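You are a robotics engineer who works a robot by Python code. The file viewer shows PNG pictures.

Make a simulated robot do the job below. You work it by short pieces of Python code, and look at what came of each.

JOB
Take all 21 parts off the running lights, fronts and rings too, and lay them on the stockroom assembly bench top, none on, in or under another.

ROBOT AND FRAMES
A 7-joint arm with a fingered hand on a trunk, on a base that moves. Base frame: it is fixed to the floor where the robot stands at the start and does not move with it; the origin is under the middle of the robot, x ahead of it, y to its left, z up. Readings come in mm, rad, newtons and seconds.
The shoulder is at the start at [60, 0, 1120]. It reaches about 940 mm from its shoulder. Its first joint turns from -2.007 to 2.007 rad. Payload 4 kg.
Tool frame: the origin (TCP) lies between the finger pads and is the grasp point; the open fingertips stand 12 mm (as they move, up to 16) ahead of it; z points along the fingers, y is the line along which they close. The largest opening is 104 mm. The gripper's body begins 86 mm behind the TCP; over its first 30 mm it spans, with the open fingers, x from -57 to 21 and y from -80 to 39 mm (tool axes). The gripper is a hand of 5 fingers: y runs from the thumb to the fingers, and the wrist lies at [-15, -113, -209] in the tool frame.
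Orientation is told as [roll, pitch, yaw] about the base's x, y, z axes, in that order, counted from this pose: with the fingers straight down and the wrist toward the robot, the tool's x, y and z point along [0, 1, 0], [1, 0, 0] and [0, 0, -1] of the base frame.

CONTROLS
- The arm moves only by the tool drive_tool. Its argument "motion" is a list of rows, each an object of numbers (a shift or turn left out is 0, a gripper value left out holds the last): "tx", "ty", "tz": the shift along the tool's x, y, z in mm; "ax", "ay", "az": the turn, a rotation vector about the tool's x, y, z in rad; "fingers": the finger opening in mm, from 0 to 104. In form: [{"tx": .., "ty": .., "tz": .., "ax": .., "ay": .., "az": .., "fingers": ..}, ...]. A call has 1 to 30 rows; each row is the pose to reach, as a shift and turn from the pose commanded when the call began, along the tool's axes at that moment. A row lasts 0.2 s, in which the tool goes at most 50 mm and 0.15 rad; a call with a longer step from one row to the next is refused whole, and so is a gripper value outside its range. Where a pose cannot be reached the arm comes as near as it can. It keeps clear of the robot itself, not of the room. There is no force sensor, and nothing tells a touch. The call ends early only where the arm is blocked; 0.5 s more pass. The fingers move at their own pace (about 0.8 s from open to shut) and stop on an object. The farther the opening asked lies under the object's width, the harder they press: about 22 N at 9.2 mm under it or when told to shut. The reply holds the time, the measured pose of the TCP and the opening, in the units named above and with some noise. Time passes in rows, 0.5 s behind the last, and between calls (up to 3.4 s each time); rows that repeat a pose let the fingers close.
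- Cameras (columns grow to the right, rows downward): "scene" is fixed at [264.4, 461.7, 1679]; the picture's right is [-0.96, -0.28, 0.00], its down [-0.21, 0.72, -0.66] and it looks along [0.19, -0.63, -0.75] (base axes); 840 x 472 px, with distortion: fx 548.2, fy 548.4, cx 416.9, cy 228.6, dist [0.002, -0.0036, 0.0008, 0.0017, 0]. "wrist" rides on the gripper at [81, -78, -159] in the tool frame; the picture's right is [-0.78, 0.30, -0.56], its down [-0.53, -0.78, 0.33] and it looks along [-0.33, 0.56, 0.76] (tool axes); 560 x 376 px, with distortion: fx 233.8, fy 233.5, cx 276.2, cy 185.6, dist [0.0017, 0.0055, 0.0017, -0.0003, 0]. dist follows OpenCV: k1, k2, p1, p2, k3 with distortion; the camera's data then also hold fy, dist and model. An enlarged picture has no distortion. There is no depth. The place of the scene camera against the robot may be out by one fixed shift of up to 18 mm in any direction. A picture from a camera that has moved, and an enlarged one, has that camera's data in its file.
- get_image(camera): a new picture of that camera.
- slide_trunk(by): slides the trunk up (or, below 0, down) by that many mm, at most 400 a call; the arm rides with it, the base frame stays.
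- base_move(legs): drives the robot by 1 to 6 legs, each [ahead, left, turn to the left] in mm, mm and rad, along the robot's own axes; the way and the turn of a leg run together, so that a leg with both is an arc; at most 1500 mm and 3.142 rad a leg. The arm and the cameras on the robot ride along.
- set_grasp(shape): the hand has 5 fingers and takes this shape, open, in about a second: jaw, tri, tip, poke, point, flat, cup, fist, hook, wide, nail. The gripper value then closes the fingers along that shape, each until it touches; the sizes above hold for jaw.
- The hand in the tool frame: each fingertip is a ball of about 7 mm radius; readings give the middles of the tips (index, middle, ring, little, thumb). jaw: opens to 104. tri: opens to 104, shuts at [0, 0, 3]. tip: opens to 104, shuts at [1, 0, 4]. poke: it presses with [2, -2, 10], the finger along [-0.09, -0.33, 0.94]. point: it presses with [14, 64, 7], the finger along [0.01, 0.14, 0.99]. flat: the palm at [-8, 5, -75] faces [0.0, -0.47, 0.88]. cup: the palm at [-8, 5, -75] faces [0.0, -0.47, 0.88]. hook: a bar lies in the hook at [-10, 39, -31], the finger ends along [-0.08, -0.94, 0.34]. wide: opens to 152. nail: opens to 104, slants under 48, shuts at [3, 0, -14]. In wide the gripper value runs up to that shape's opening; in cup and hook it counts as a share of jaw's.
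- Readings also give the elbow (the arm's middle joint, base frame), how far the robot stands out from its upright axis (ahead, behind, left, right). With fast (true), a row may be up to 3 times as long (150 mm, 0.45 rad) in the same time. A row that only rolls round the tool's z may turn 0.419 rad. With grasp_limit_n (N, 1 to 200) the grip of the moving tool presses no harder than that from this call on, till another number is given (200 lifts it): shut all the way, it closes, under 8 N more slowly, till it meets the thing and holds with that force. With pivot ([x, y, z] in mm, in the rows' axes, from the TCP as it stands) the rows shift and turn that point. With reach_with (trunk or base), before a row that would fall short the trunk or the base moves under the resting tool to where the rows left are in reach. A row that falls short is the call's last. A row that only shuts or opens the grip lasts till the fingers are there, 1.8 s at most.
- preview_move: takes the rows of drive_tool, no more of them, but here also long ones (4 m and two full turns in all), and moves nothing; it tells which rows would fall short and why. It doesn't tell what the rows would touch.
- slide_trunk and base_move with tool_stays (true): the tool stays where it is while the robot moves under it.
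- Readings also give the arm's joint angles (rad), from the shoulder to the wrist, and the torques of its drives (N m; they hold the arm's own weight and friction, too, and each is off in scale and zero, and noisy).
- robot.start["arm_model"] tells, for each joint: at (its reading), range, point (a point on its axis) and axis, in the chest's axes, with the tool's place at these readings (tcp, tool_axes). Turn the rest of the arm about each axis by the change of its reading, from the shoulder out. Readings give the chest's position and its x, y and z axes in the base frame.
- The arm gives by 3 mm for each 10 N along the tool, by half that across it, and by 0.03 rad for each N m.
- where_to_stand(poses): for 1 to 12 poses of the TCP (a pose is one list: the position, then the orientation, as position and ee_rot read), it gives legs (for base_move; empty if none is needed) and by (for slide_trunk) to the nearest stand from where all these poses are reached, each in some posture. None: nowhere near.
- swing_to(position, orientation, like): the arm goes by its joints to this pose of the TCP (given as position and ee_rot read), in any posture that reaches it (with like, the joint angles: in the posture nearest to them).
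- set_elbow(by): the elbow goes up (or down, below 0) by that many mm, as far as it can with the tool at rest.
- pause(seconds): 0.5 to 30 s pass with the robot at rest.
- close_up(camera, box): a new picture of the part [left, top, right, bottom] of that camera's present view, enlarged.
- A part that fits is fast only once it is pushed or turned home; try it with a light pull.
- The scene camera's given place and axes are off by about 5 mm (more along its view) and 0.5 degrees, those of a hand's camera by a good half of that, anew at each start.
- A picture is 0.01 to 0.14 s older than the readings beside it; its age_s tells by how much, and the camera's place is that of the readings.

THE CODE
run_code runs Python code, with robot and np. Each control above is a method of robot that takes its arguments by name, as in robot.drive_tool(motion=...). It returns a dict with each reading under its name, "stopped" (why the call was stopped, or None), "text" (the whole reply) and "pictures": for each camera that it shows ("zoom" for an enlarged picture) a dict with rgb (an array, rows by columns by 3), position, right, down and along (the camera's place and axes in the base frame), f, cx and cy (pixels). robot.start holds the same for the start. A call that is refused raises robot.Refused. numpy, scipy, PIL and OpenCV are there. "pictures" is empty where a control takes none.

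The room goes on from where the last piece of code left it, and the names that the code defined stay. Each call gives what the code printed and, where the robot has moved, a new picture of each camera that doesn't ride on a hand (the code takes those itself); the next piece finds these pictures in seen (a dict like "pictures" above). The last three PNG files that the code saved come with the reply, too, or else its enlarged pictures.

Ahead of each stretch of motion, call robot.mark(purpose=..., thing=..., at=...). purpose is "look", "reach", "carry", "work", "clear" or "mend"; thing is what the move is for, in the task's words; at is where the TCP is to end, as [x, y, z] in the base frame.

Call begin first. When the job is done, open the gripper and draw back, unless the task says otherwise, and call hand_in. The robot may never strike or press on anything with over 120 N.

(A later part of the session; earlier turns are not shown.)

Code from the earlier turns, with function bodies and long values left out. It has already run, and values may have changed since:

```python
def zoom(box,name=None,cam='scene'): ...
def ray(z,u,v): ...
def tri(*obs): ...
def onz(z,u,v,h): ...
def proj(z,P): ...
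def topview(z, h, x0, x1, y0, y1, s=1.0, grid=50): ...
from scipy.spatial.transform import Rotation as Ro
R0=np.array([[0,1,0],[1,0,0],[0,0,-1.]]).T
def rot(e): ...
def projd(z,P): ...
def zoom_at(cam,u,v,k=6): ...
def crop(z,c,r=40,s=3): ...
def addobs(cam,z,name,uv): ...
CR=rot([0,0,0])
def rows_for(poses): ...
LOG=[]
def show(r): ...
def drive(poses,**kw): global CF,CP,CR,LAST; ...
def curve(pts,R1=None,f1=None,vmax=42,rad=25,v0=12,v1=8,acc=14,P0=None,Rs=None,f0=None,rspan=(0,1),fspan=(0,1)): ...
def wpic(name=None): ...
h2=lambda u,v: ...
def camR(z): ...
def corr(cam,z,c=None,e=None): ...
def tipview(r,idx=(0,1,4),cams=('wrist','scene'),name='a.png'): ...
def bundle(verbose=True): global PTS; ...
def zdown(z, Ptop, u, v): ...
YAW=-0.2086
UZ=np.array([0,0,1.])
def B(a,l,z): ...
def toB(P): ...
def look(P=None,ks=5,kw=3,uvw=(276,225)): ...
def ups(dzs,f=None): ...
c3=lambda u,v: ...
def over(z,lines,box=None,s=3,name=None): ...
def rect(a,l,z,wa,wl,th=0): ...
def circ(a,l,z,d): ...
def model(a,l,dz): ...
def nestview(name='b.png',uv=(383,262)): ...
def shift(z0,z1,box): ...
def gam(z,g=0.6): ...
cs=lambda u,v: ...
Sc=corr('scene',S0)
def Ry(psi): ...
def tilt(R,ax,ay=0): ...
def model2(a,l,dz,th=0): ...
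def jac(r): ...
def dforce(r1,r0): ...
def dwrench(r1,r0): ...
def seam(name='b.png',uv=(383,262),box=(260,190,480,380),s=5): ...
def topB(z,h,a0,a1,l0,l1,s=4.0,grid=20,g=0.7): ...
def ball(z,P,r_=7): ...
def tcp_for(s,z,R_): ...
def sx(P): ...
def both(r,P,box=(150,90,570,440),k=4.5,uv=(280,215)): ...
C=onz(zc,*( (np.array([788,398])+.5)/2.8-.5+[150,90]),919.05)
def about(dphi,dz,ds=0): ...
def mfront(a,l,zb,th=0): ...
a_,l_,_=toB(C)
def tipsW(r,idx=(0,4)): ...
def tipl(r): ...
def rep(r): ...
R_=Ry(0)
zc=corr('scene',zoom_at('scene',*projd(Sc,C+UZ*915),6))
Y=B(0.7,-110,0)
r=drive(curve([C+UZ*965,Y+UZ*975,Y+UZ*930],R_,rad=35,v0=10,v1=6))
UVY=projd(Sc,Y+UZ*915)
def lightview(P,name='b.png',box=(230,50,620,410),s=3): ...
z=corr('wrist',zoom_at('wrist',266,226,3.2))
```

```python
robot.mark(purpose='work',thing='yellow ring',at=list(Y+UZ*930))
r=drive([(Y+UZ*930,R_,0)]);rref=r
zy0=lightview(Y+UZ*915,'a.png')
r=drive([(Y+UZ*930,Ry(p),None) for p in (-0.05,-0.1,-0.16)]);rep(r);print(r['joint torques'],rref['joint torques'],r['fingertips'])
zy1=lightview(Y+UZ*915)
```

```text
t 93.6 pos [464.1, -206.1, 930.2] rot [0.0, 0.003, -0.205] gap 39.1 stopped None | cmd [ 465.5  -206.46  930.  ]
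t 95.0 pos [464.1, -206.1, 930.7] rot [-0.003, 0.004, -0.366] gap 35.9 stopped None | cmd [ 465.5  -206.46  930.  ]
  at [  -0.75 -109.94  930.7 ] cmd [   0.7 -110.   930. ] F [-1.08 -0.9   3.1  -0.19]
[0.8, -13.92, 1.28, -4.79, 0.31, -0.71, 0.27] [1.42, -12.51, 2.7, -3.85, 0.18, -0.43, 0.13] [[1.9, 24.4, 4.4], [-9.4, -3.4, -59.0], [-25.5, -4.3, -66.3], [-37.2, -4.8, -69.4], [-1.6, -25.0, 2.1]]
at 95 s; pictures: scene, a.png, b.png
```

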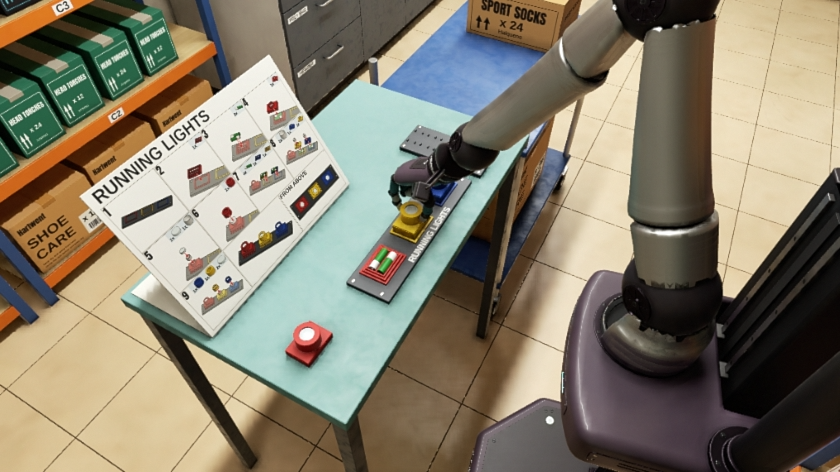

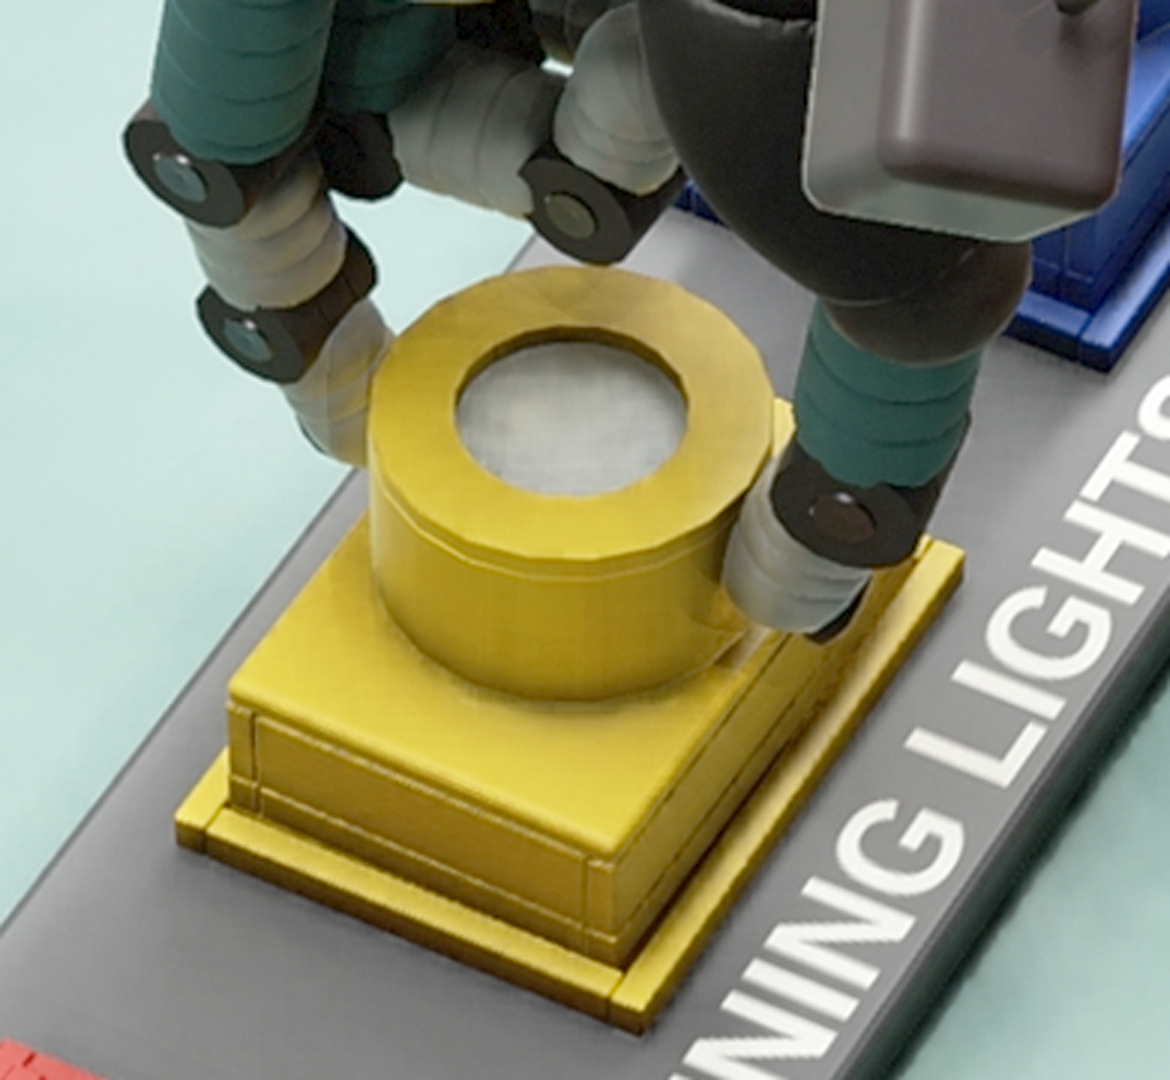

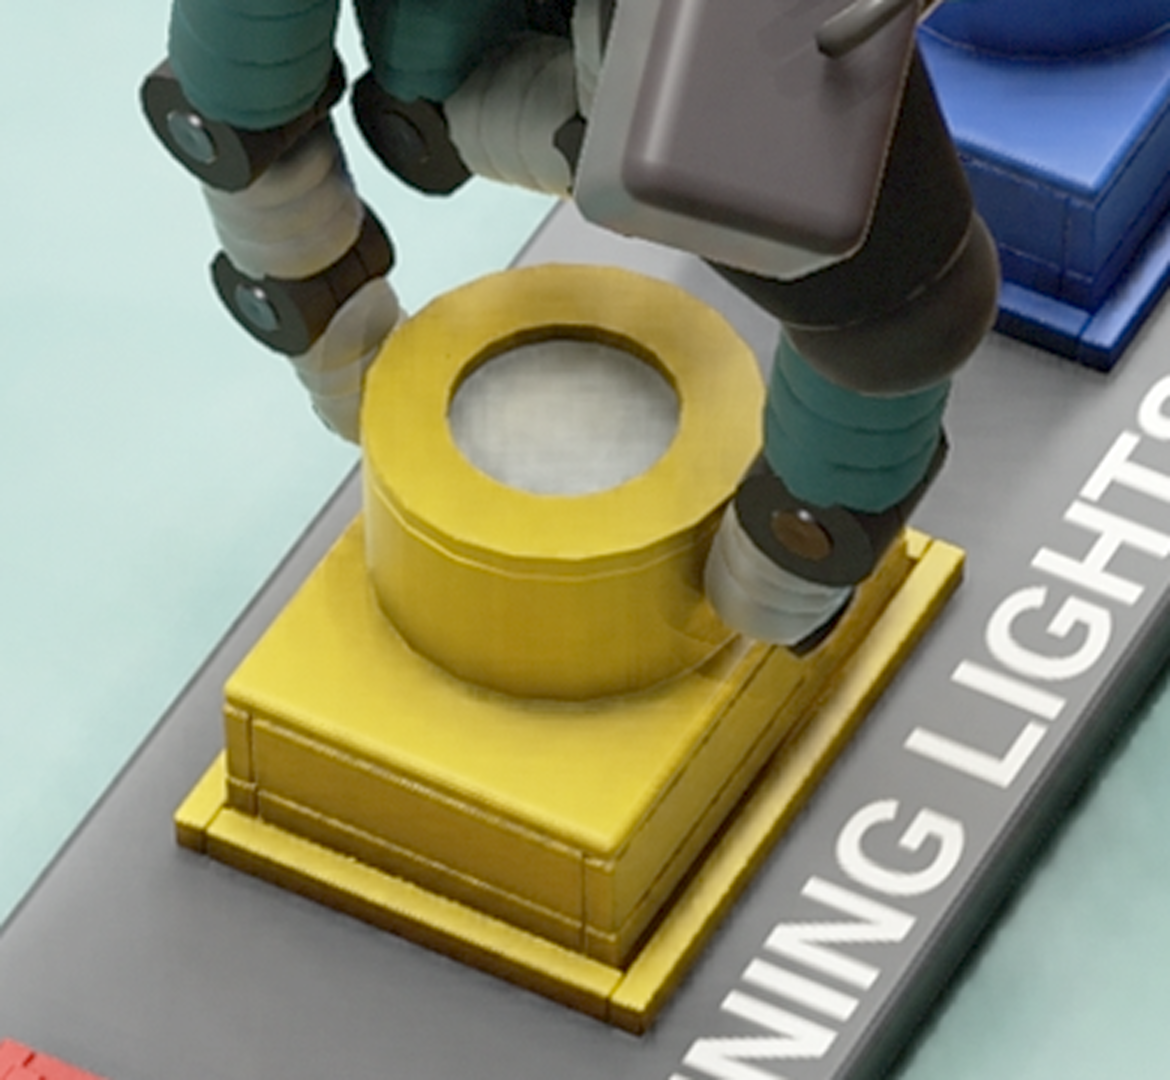

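```python
r=drive([(Y+UZ*930,Ry(p),None) for p in (-0.22,-0.28,-0.35)]);rep(r);print(r['joint torques'],r['fingertips'])
zy2=lightview(Y+UZ*915)
z=corr('wrist',zoom_at('wrist',266,226,3.2));over(gam(z),[],None,2,'a.png');
```

```text
t 96.5 pos [464.3, -205.7, 930.7] rot [0.0, 0.0, -0.554] gap 36.0 stopped None | cmd [ 465.5  -206.46  930.  ]
  at [  -0.64 -109.51  930.7 ] cmd [   0.7 -110.   930. ] F [ 1.67 -0.65 -0.75 -0.29]
[0.65, -12.55, 1.36, -4.59, 0.23, -0.75, 0.42] [[1.9, 24.4, 4.4], [-9.4, -3.4, -59.0], [-25.5, -4.3, -66.3], [-37.2, -4.8, -69.4], [-1.6, -25.0, 2.1]]
at 98 s; pictures: scene, b.png, a.png
```

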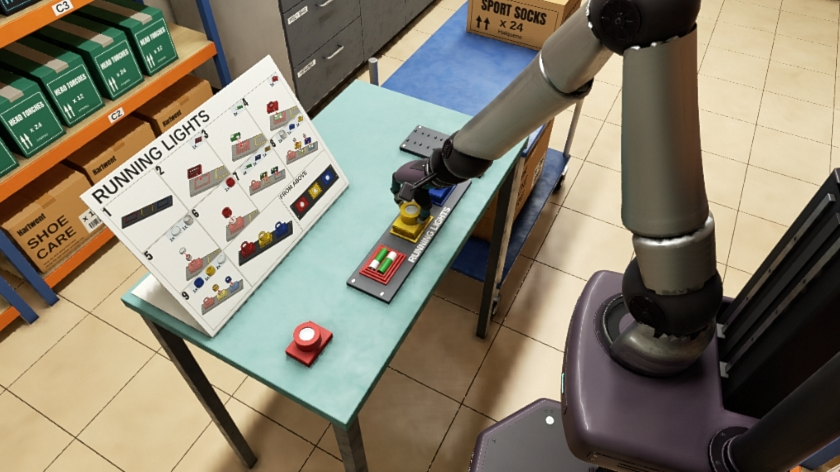

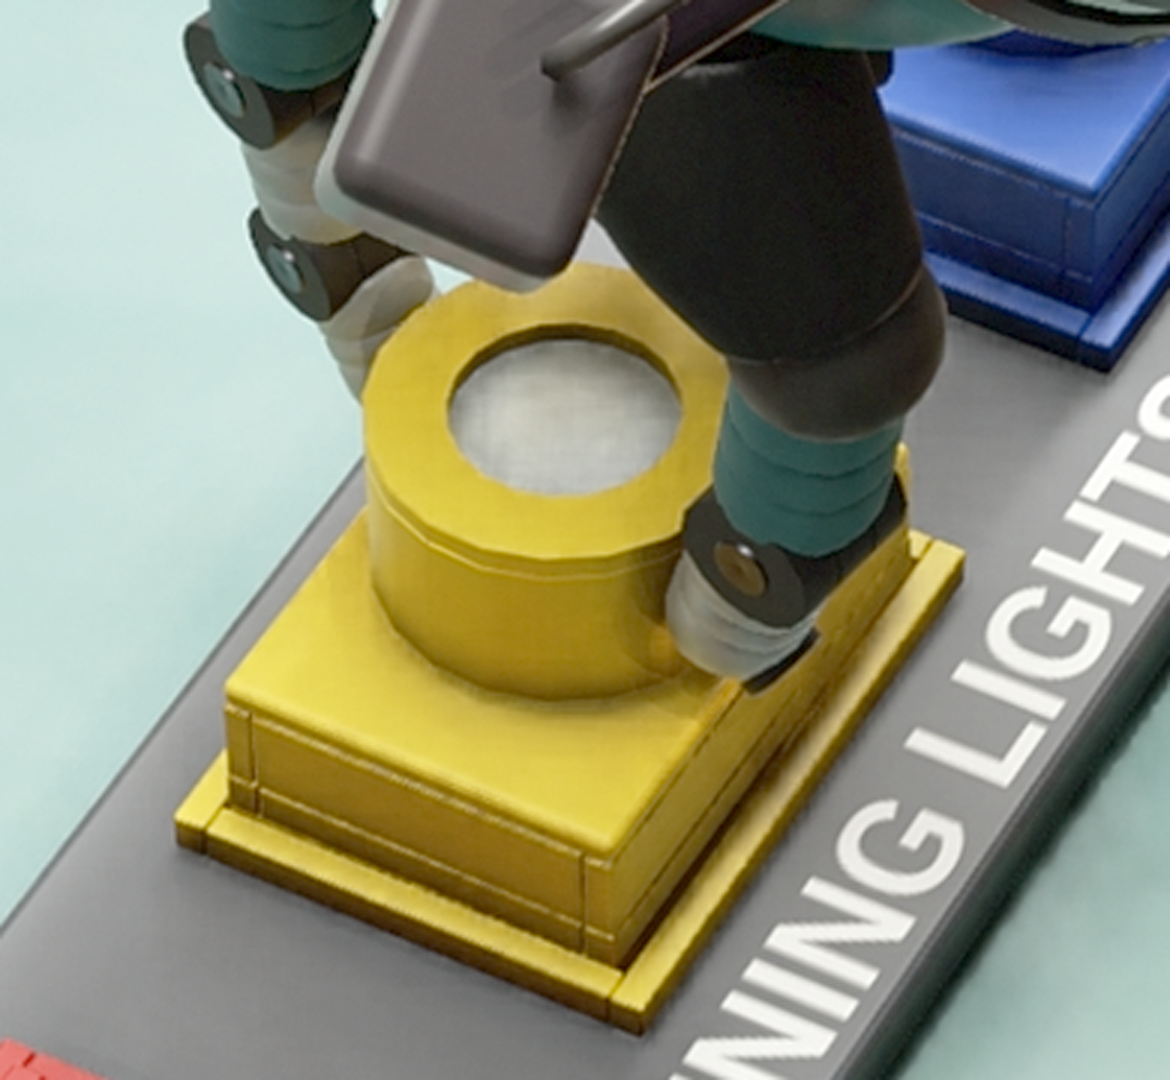

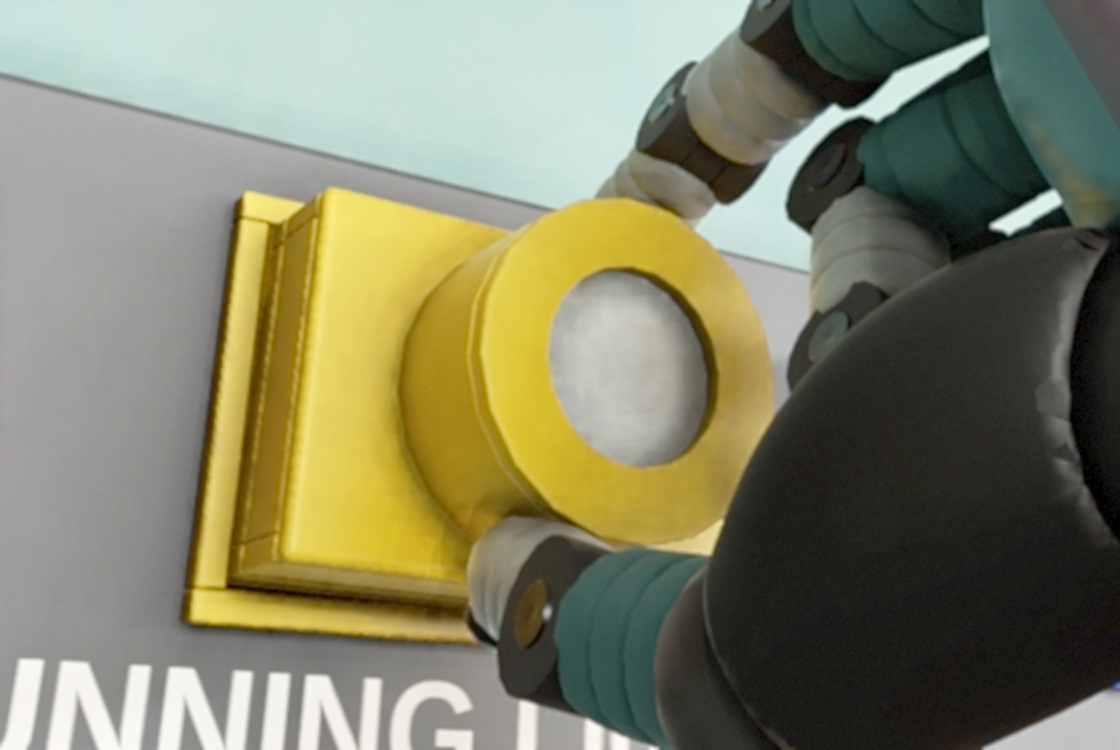

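```python
r=drive([(Y+UZ*930,Ry(p),None) for p in (-0.28,-0.2,-0.1,0)]);rep(r);print(r['joint torques'],r['fingertips'])
z=corr('wrist',zoom_at('wrist',266,226,3.2));over(gam(z),[],None,2,'a.png');
zy3=lightview(Y+UZ*915)
for l in LOG[2:12]: print(round(l[2]['ee_rot'][2]-YAW,2),l[2]['joint torques'][4:],l[2]['joint angles'][4:],[l[2]['fingertips'][i][0] for i in (0,1,4)])
```

```text
t 99.0 pos [464.5, -207.6, 930.4] rot [-0.005, -0.001, -0.213] gap 33.9 stopped None | cmd [ 465.5  -206.46  930.  ]
  at [  -0.05 -111.32  930.4 ] cmd [   0.7 -110.   930. ] F [ 1.76  3.13 -2.46  0.14]
[-0.36, -11.35, 4.13, -3.16, 0.16, 0.08, 0.13] [[-0.9, 24.8, 3.2], [-9.4, -3.4, -59.0], [-25.5, -4.3, -66.3], [-37.2, -4.8, -69.4], [8.0, -25.4, 3.7]]
0.0 [0.14, -0.27, 0.07] [0.365, -0.103, -0.471] [8.3, -9.5, 0.4]
0.0 [0.25, -0.66, 0.12] [0.377, -0.059, -0.473] [8.3, -9.5, 0.4]
0.0 [0.13, -0.26, 0.08] [0.367, -0.091, -0.469] [8.3, -8.2, 0.4]
-0.01 [0.1, -0.82, 0.15] [0.374, -0.098, -0.466] [8.3, -9.0, 0.4]
0.2 [0.08, -0.45, 0.05] [0.141, -0.051, -0.541] [8.3, -7.7, 1.1]
0.8 [0.51, -0.19, 0.18] [-0.185, 0.33, -0.96] [7.3, -7.7, -0.9]
0.8 [0.61, -0.32, 0.1] [-0.182, 0.333, -0.956] [8.8, -7.7, -0.9]
1.7 [1.23, 0.14, 0.12] [-0.368, 1.065, -1.576] [8.8, -8.7, -0.7]
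1.7 [1.3, 0.25, 0.07] [-0.367, 1.066, -1.573] [8.5, -8.7, -0.9]
0.78 [0.76, -0.93, 0.18] [-0.201, 0.304, -0.946] [7.8, -9.4, -0.4]
at 99 s; pictures: scene, a.png, b.png
```

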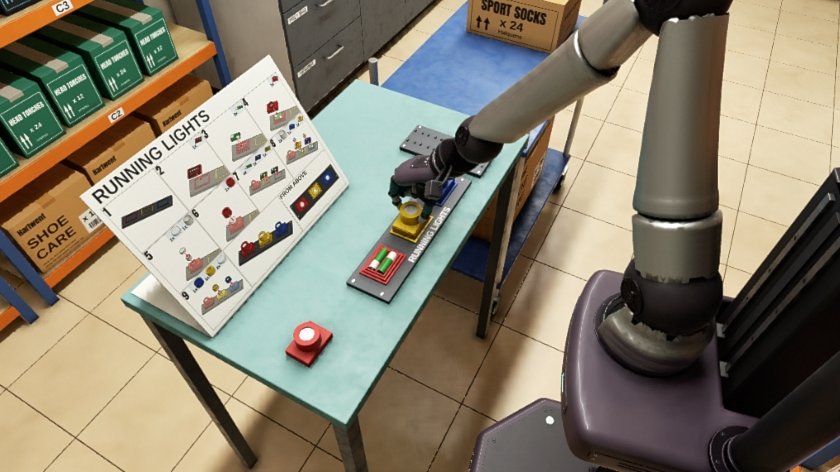

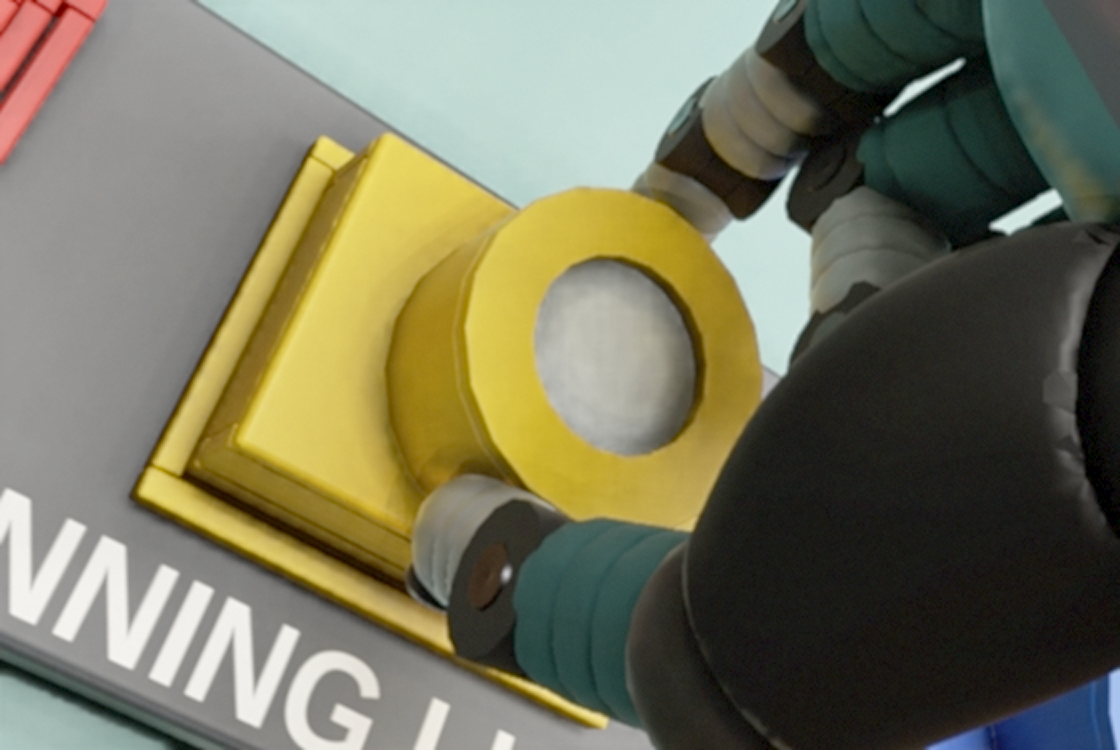

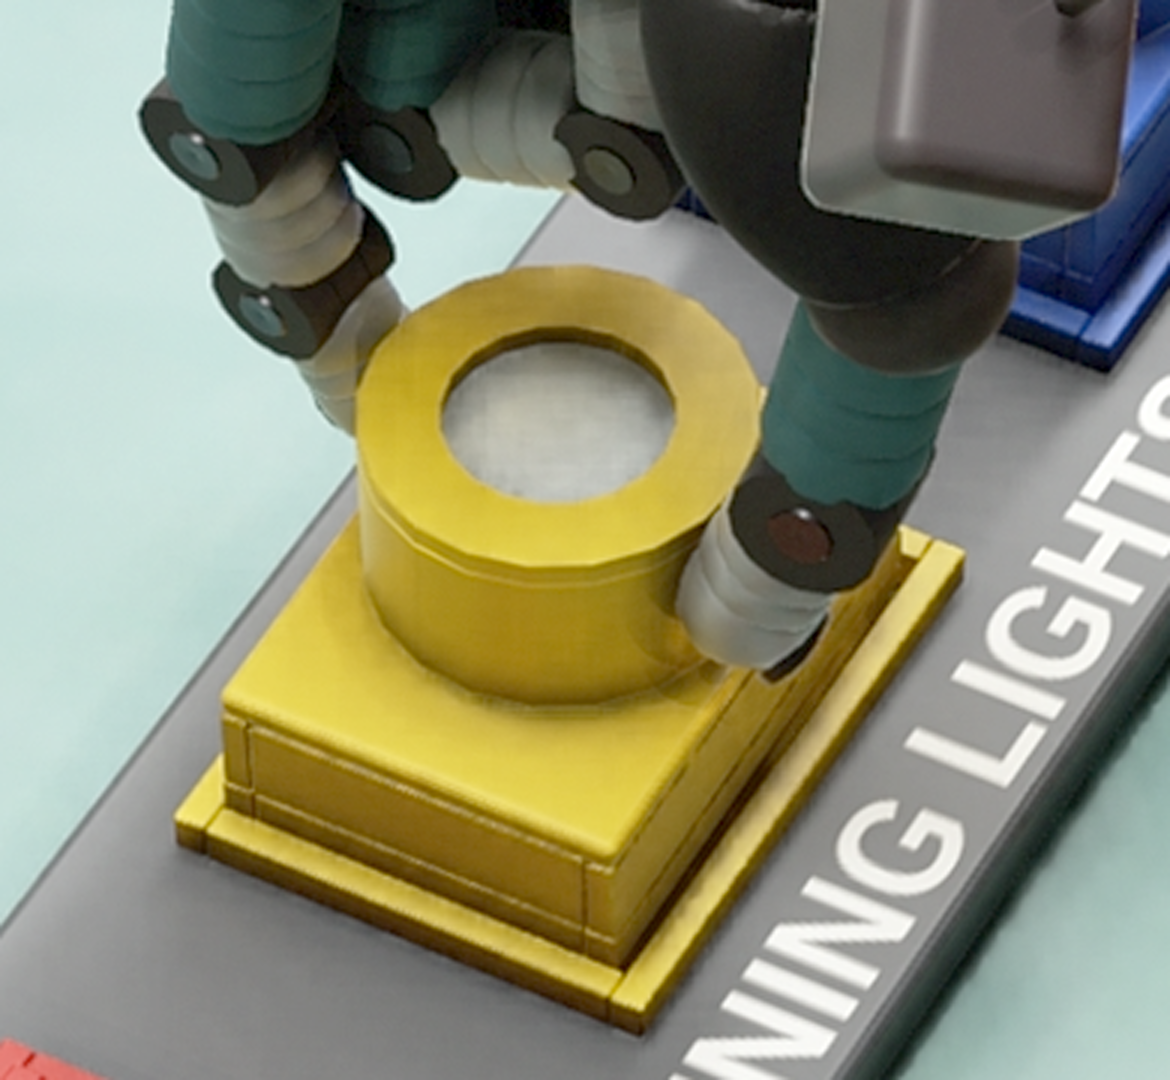

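```python
r=drive([(Y+UZ*930,Ry(p),None) for p in (0.1,0.2,0.3)]);rep(r);print(r['joint torques'],r['fingertips'])
zy4=lightview(Y+UZ*915,'a.png')
r=drive([(Y+UZ*930,Ry(p),None) for p in (0.42,0.55,0.68,0.8)]);rep(r);print(r['joint torques'],r['fingertips'])
zy5=lightview(Y+UZ*915)
```

```text
t 100.2 pos [464.7, -207.2, 930.6] rot [0.003, 0.004, 0.089] gap 34.3 stopped None | cmd [ 465.5  -206.46  930.  ]
  at [   0.07 -110.89  930.6 ] cmd [   0.7 -110.   930. ] F [0.5  0.46 2.6  0.16]
[1.69, -13.07, 3.79, -4.28, 0.28, -0.52, 0.01] [[-0.9, 24.8, 3.2], [-9.4, -3.4, -59.0], [-25.5, -4.3, -66.3], [-37.2, -4.8, -69.4], [1.1, -24.5, 3.3]]
t 101.6 pos [464.7, -206.9, 930.8] rot [0.001, 0.002, 0.589] gap 33.7 stopped None | cmd [ 465.5  -206.46  930.  ]
  at [   0.  -110.6  930.8] cmd [   0.7 -110.   930. ] F [0.7  0.09 4.74 0.28]
[1.11, -14.46, 4.42, -4.31, 0.34, -0.54, -0.06] [[-0.9, 24.8, 3.2], [-9.4, -3.4, -59.0], [-25.5, -4.3, -66.3], [-37.2, -4.8, -69.4], [-1.5, -26.1, 3.0]]
at 102 s; pictures: scene, a.png, b.png
```

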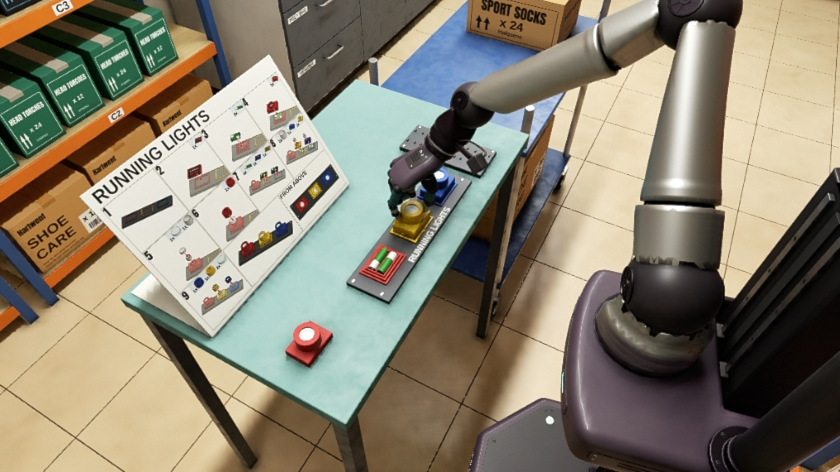

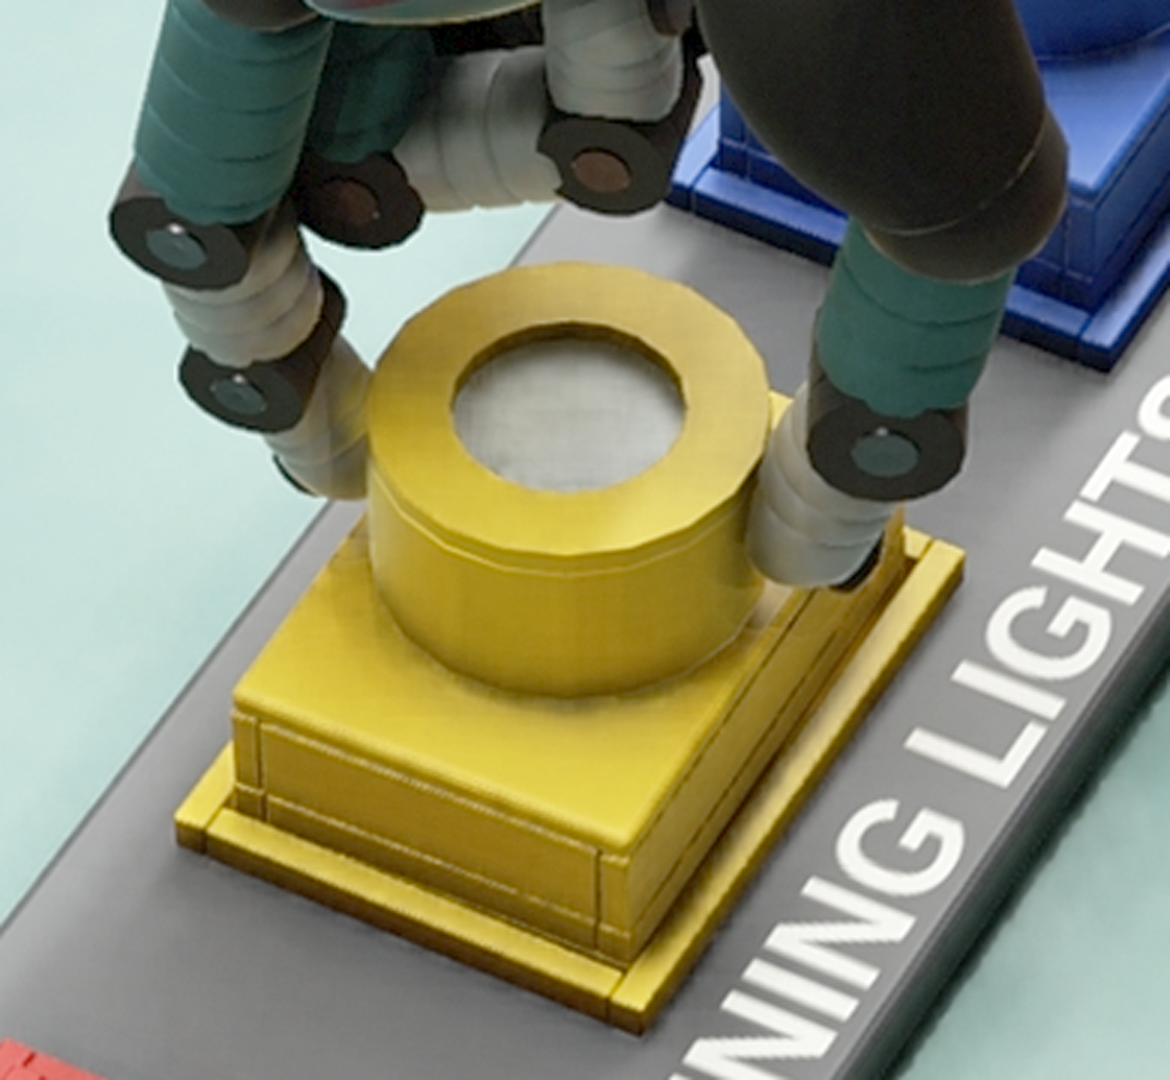

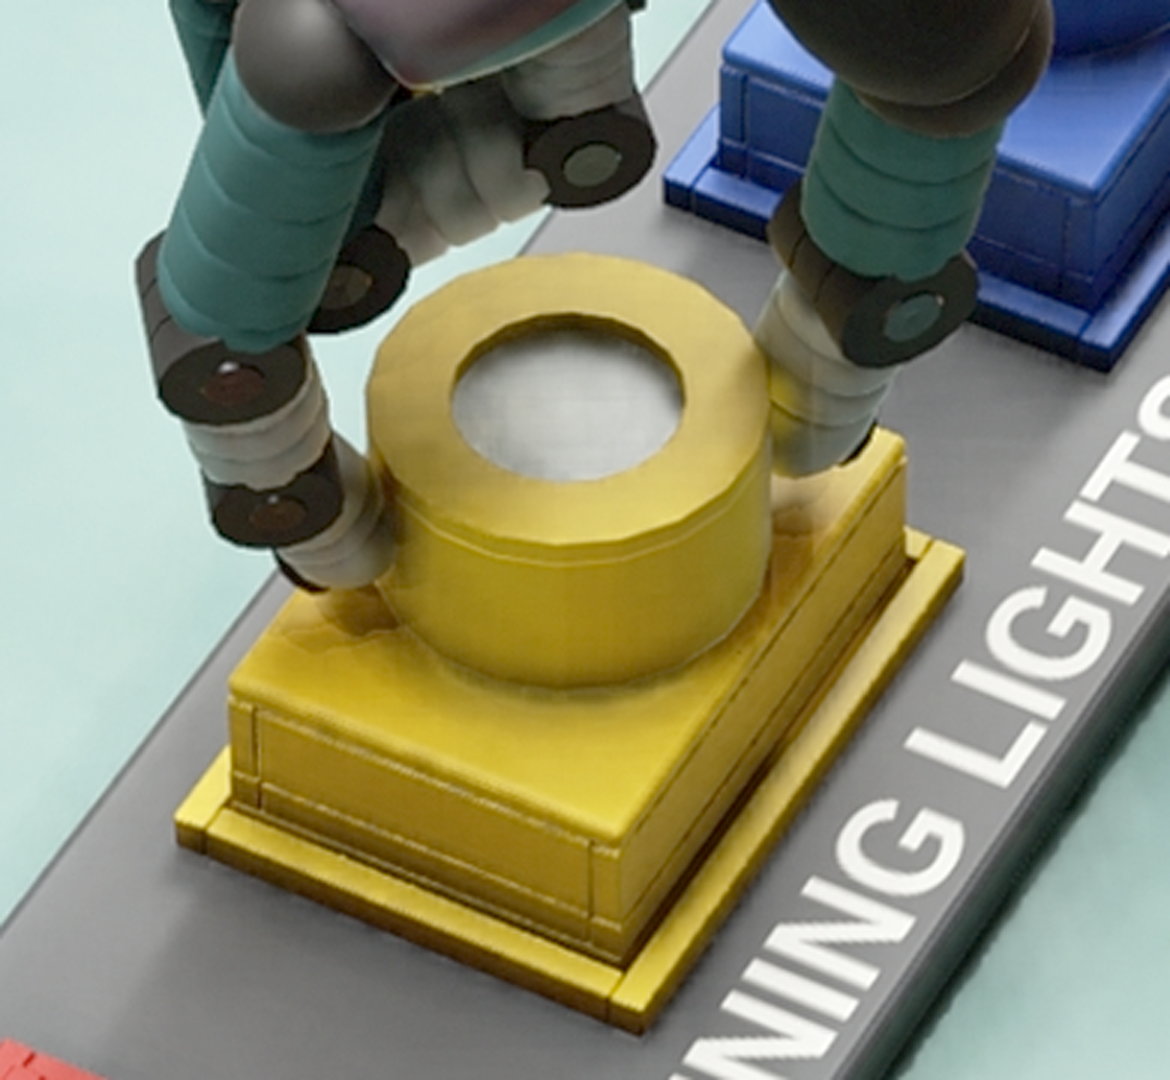

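```python
def tw(r): print('   dpsi',round(r['ee_rot'][2]-Ro.from_matrix(CR@R0.T).as_euler('xyz')[2],4),'j7',r['joint torques'][6],'tips x',r['fingertips'][0][0],r['fingertips'][4][0])
def wview(name):
    z=corr('wrist',zoom_at('wrist',283,224,5));over(gam(z),[],None,2,name);return z
r=drive([(Y+UZ*929,Ry(p),None) for p in np.linspace(0.8,-0.35,10)[1:]]);rep(r);tw(r);za=wview('a.png')
r=drive([(Y+UZ*929,Ry(p),None) for p in (-0.45,-0.57,-0.69,-0.82)]);rep(r);tw(r);zb=wview('b.png')
```

```text
t 104.2 pos [465.0, -206.9, 930.1] rot [-0.002, 0.002, -0.555] gap 34.8 stopped None | cmd [ 465.5  -206.46  929.  ]
  at [   0.3  -110.53  930.1 ] cmd [   0.7 -110.   929. ] F [-2.07 -1.97  0.84 -0.19]
   dpsi 0.0036 j7 0.18 tips x 1.8 -4.8
t 105.7 pos [465.5, -206.2, 929.5] rot [0.0, 0.001, -1.014] gap 32.7 stopped None | cmd [ 465.5  -206.46  929.  ]
  at [   0.64 -109.75  929.5 ] cmd [   0.7 -110.   929. ] F [-10.74   2.5   18.55  -0.78]
   dpsi 0.0146 j7 0.55 tips x -1.0 -4.8
at 106 s; pictures: scene, a.png, b.png
```

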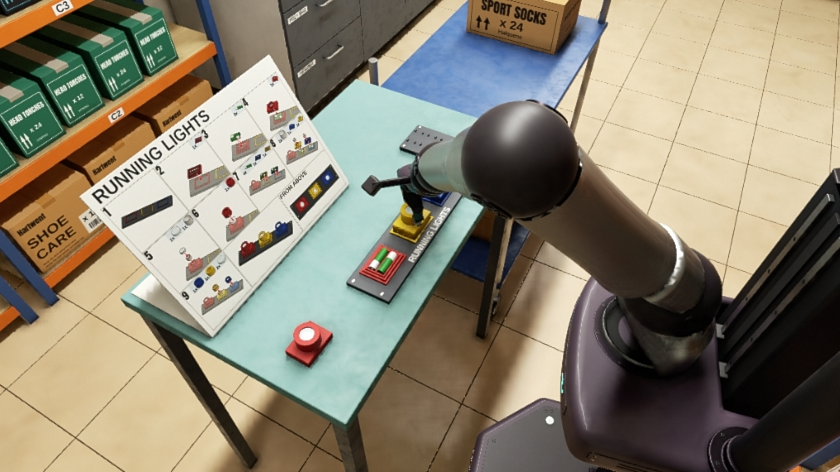

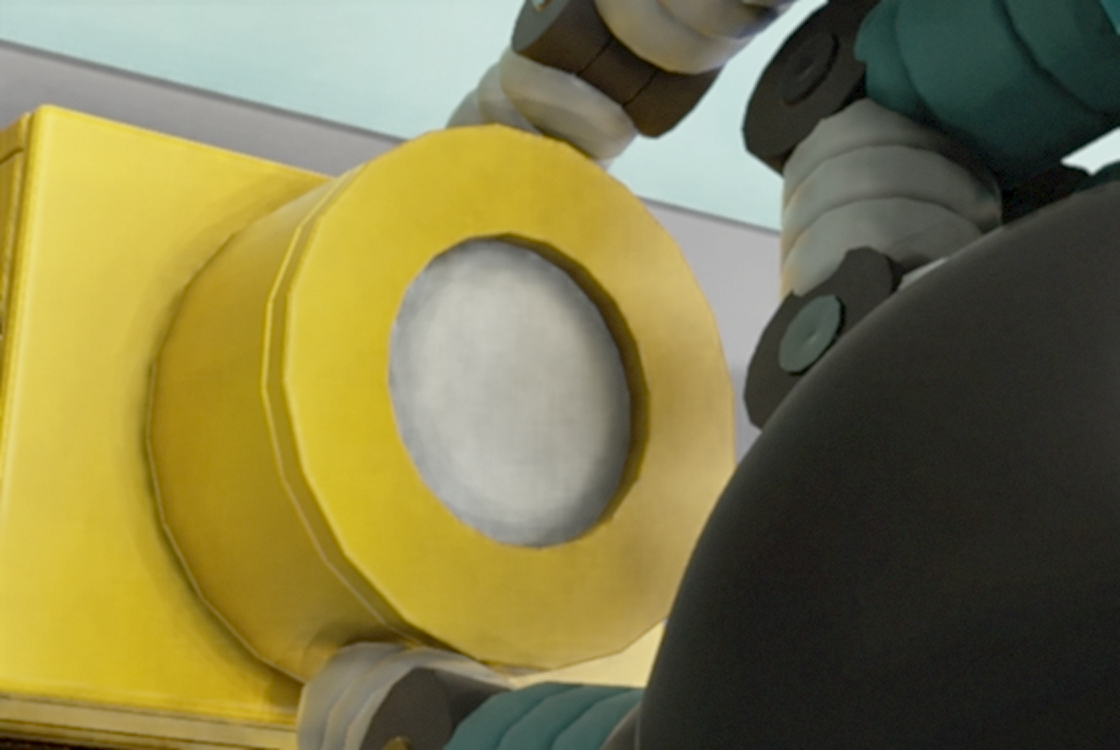

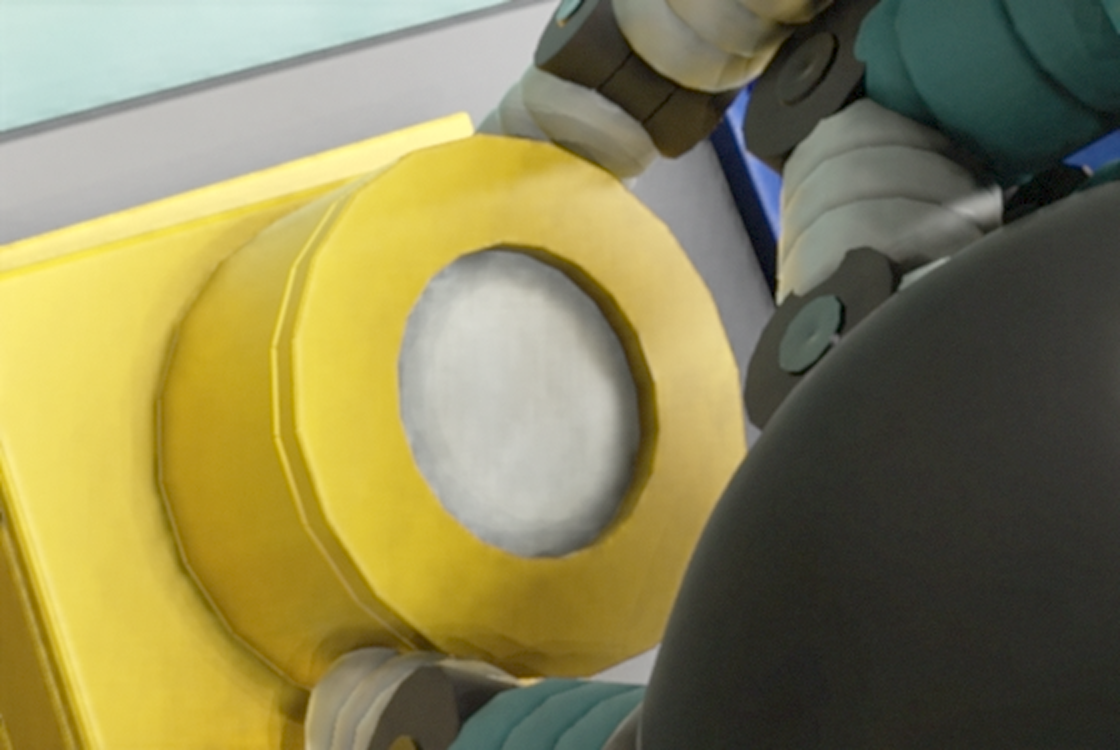

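```python
print(robot.preview_move(motion=rows_for([(Y+UZ*929,Ry(p),None) for p in (-0.3,0.3,0.9,1.5,2.0,2.3,2.6)]))['text'])
r=drive([(Y+UZ*929,Ry(p),None) for p in [-0.72,-0.6,-0.46,-0.32,-0.18,-0.04,0.1,0.24,0.38,0.52,0.66,0.8]]);rep(r);tw(r);za=wview('a.png')
zy6=lightview(Y+UZ*915)
```

```text
every row is in reach
fingertips at the last pose, as now bent (base frame): [[449.0, -189.0, 925.0], [474.0, -202.0, 988.0], [486.0, -191.0, 995.0], [494.0, -183.0, 1000.0], [488.0, -221.0, 927.0]]
t 108.8 pos [464.6, -206.8, 930.9] rot [-0.001, 0.0, 0.589] gap 32.9 stopped None | cmd [ 465.5  -206.46  929.  ]
  at [  -0.11 -110.52  930.9 ] cmd [   0.7 -110.   929. ] F [-2.43  1.49  4.89  0.28]
   dpsi -0.0024 j7 0.05 tips x -0.3 0.6
at 109 s; pictures: scene, a.png, b.png
```

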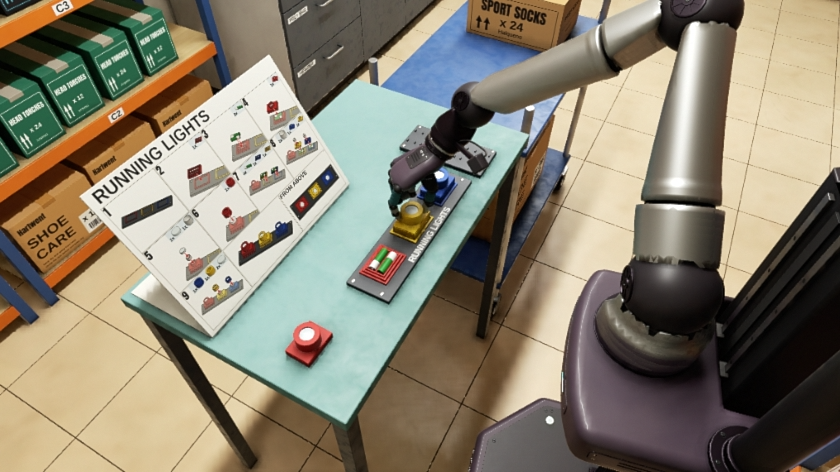

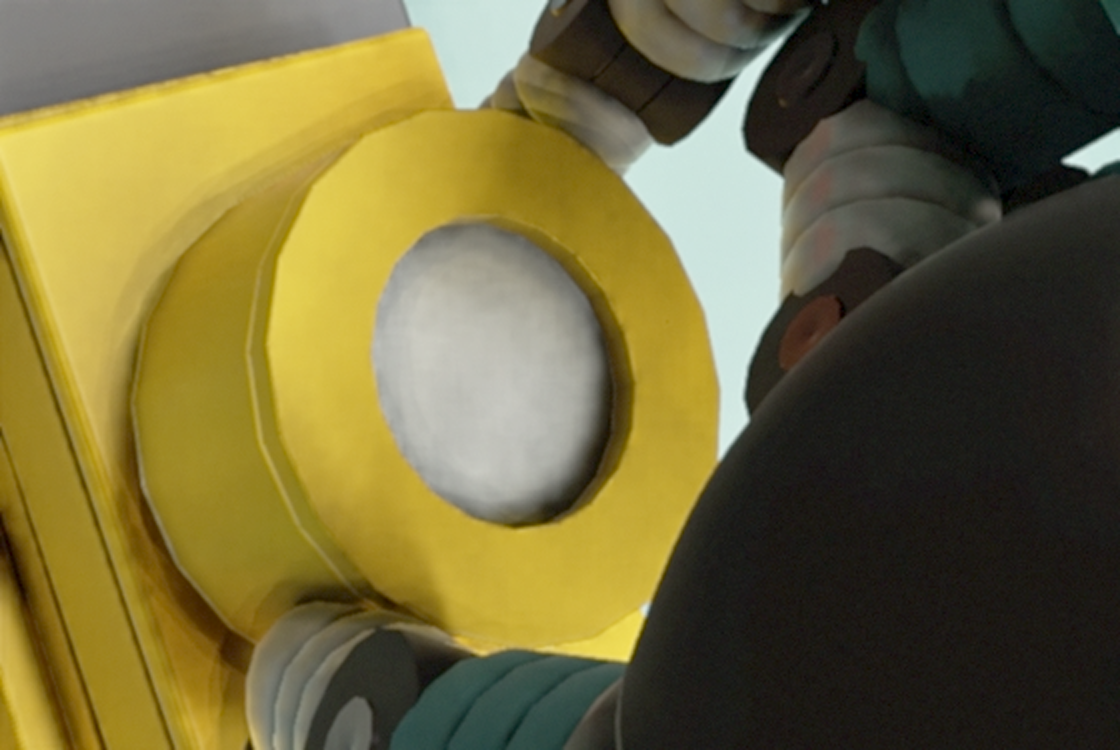

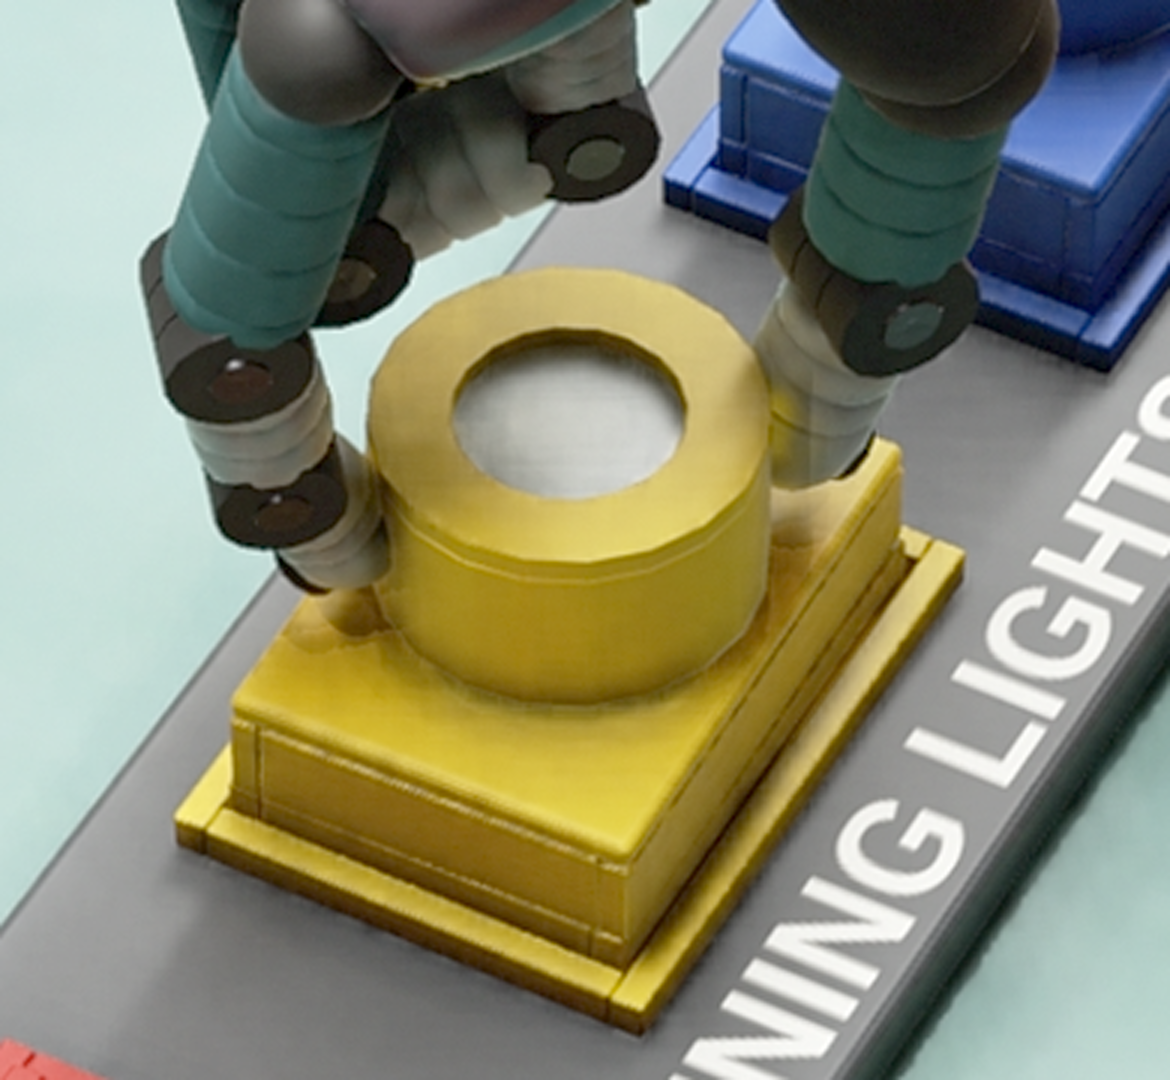

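```python
r=drive([(Y+UZ*(929+0.15*i),Ry(p),None) for i,p in enumerate(np.linspace(0.8,2.3,12)[1:])]);rep(r);tw(r);za=wview('a.png')
zy7=lightview(Y+UZ*915);print(r['joint angles'])
```

```text
t 111.6 pos [465.5, -205.9, 931.7] rot [0.002, 0.001, 2.089] gap 32.9 stopped None | cmd [ 465.5  -206.46  930.5 ]
  at [   0.58 -109.45  931.7 ] cmd [   0.7 -110.   930.5] F [-1.33 -1.55 11.05  0.31]
   dpsi -0.0024 j7 0.08 tips x -0.3 -0.9
[1.105, 1.162, 1.042, 1.288, -0.461, 1.6, -2.206]
at 112 s; pictures: scene, a.png, b.png
```

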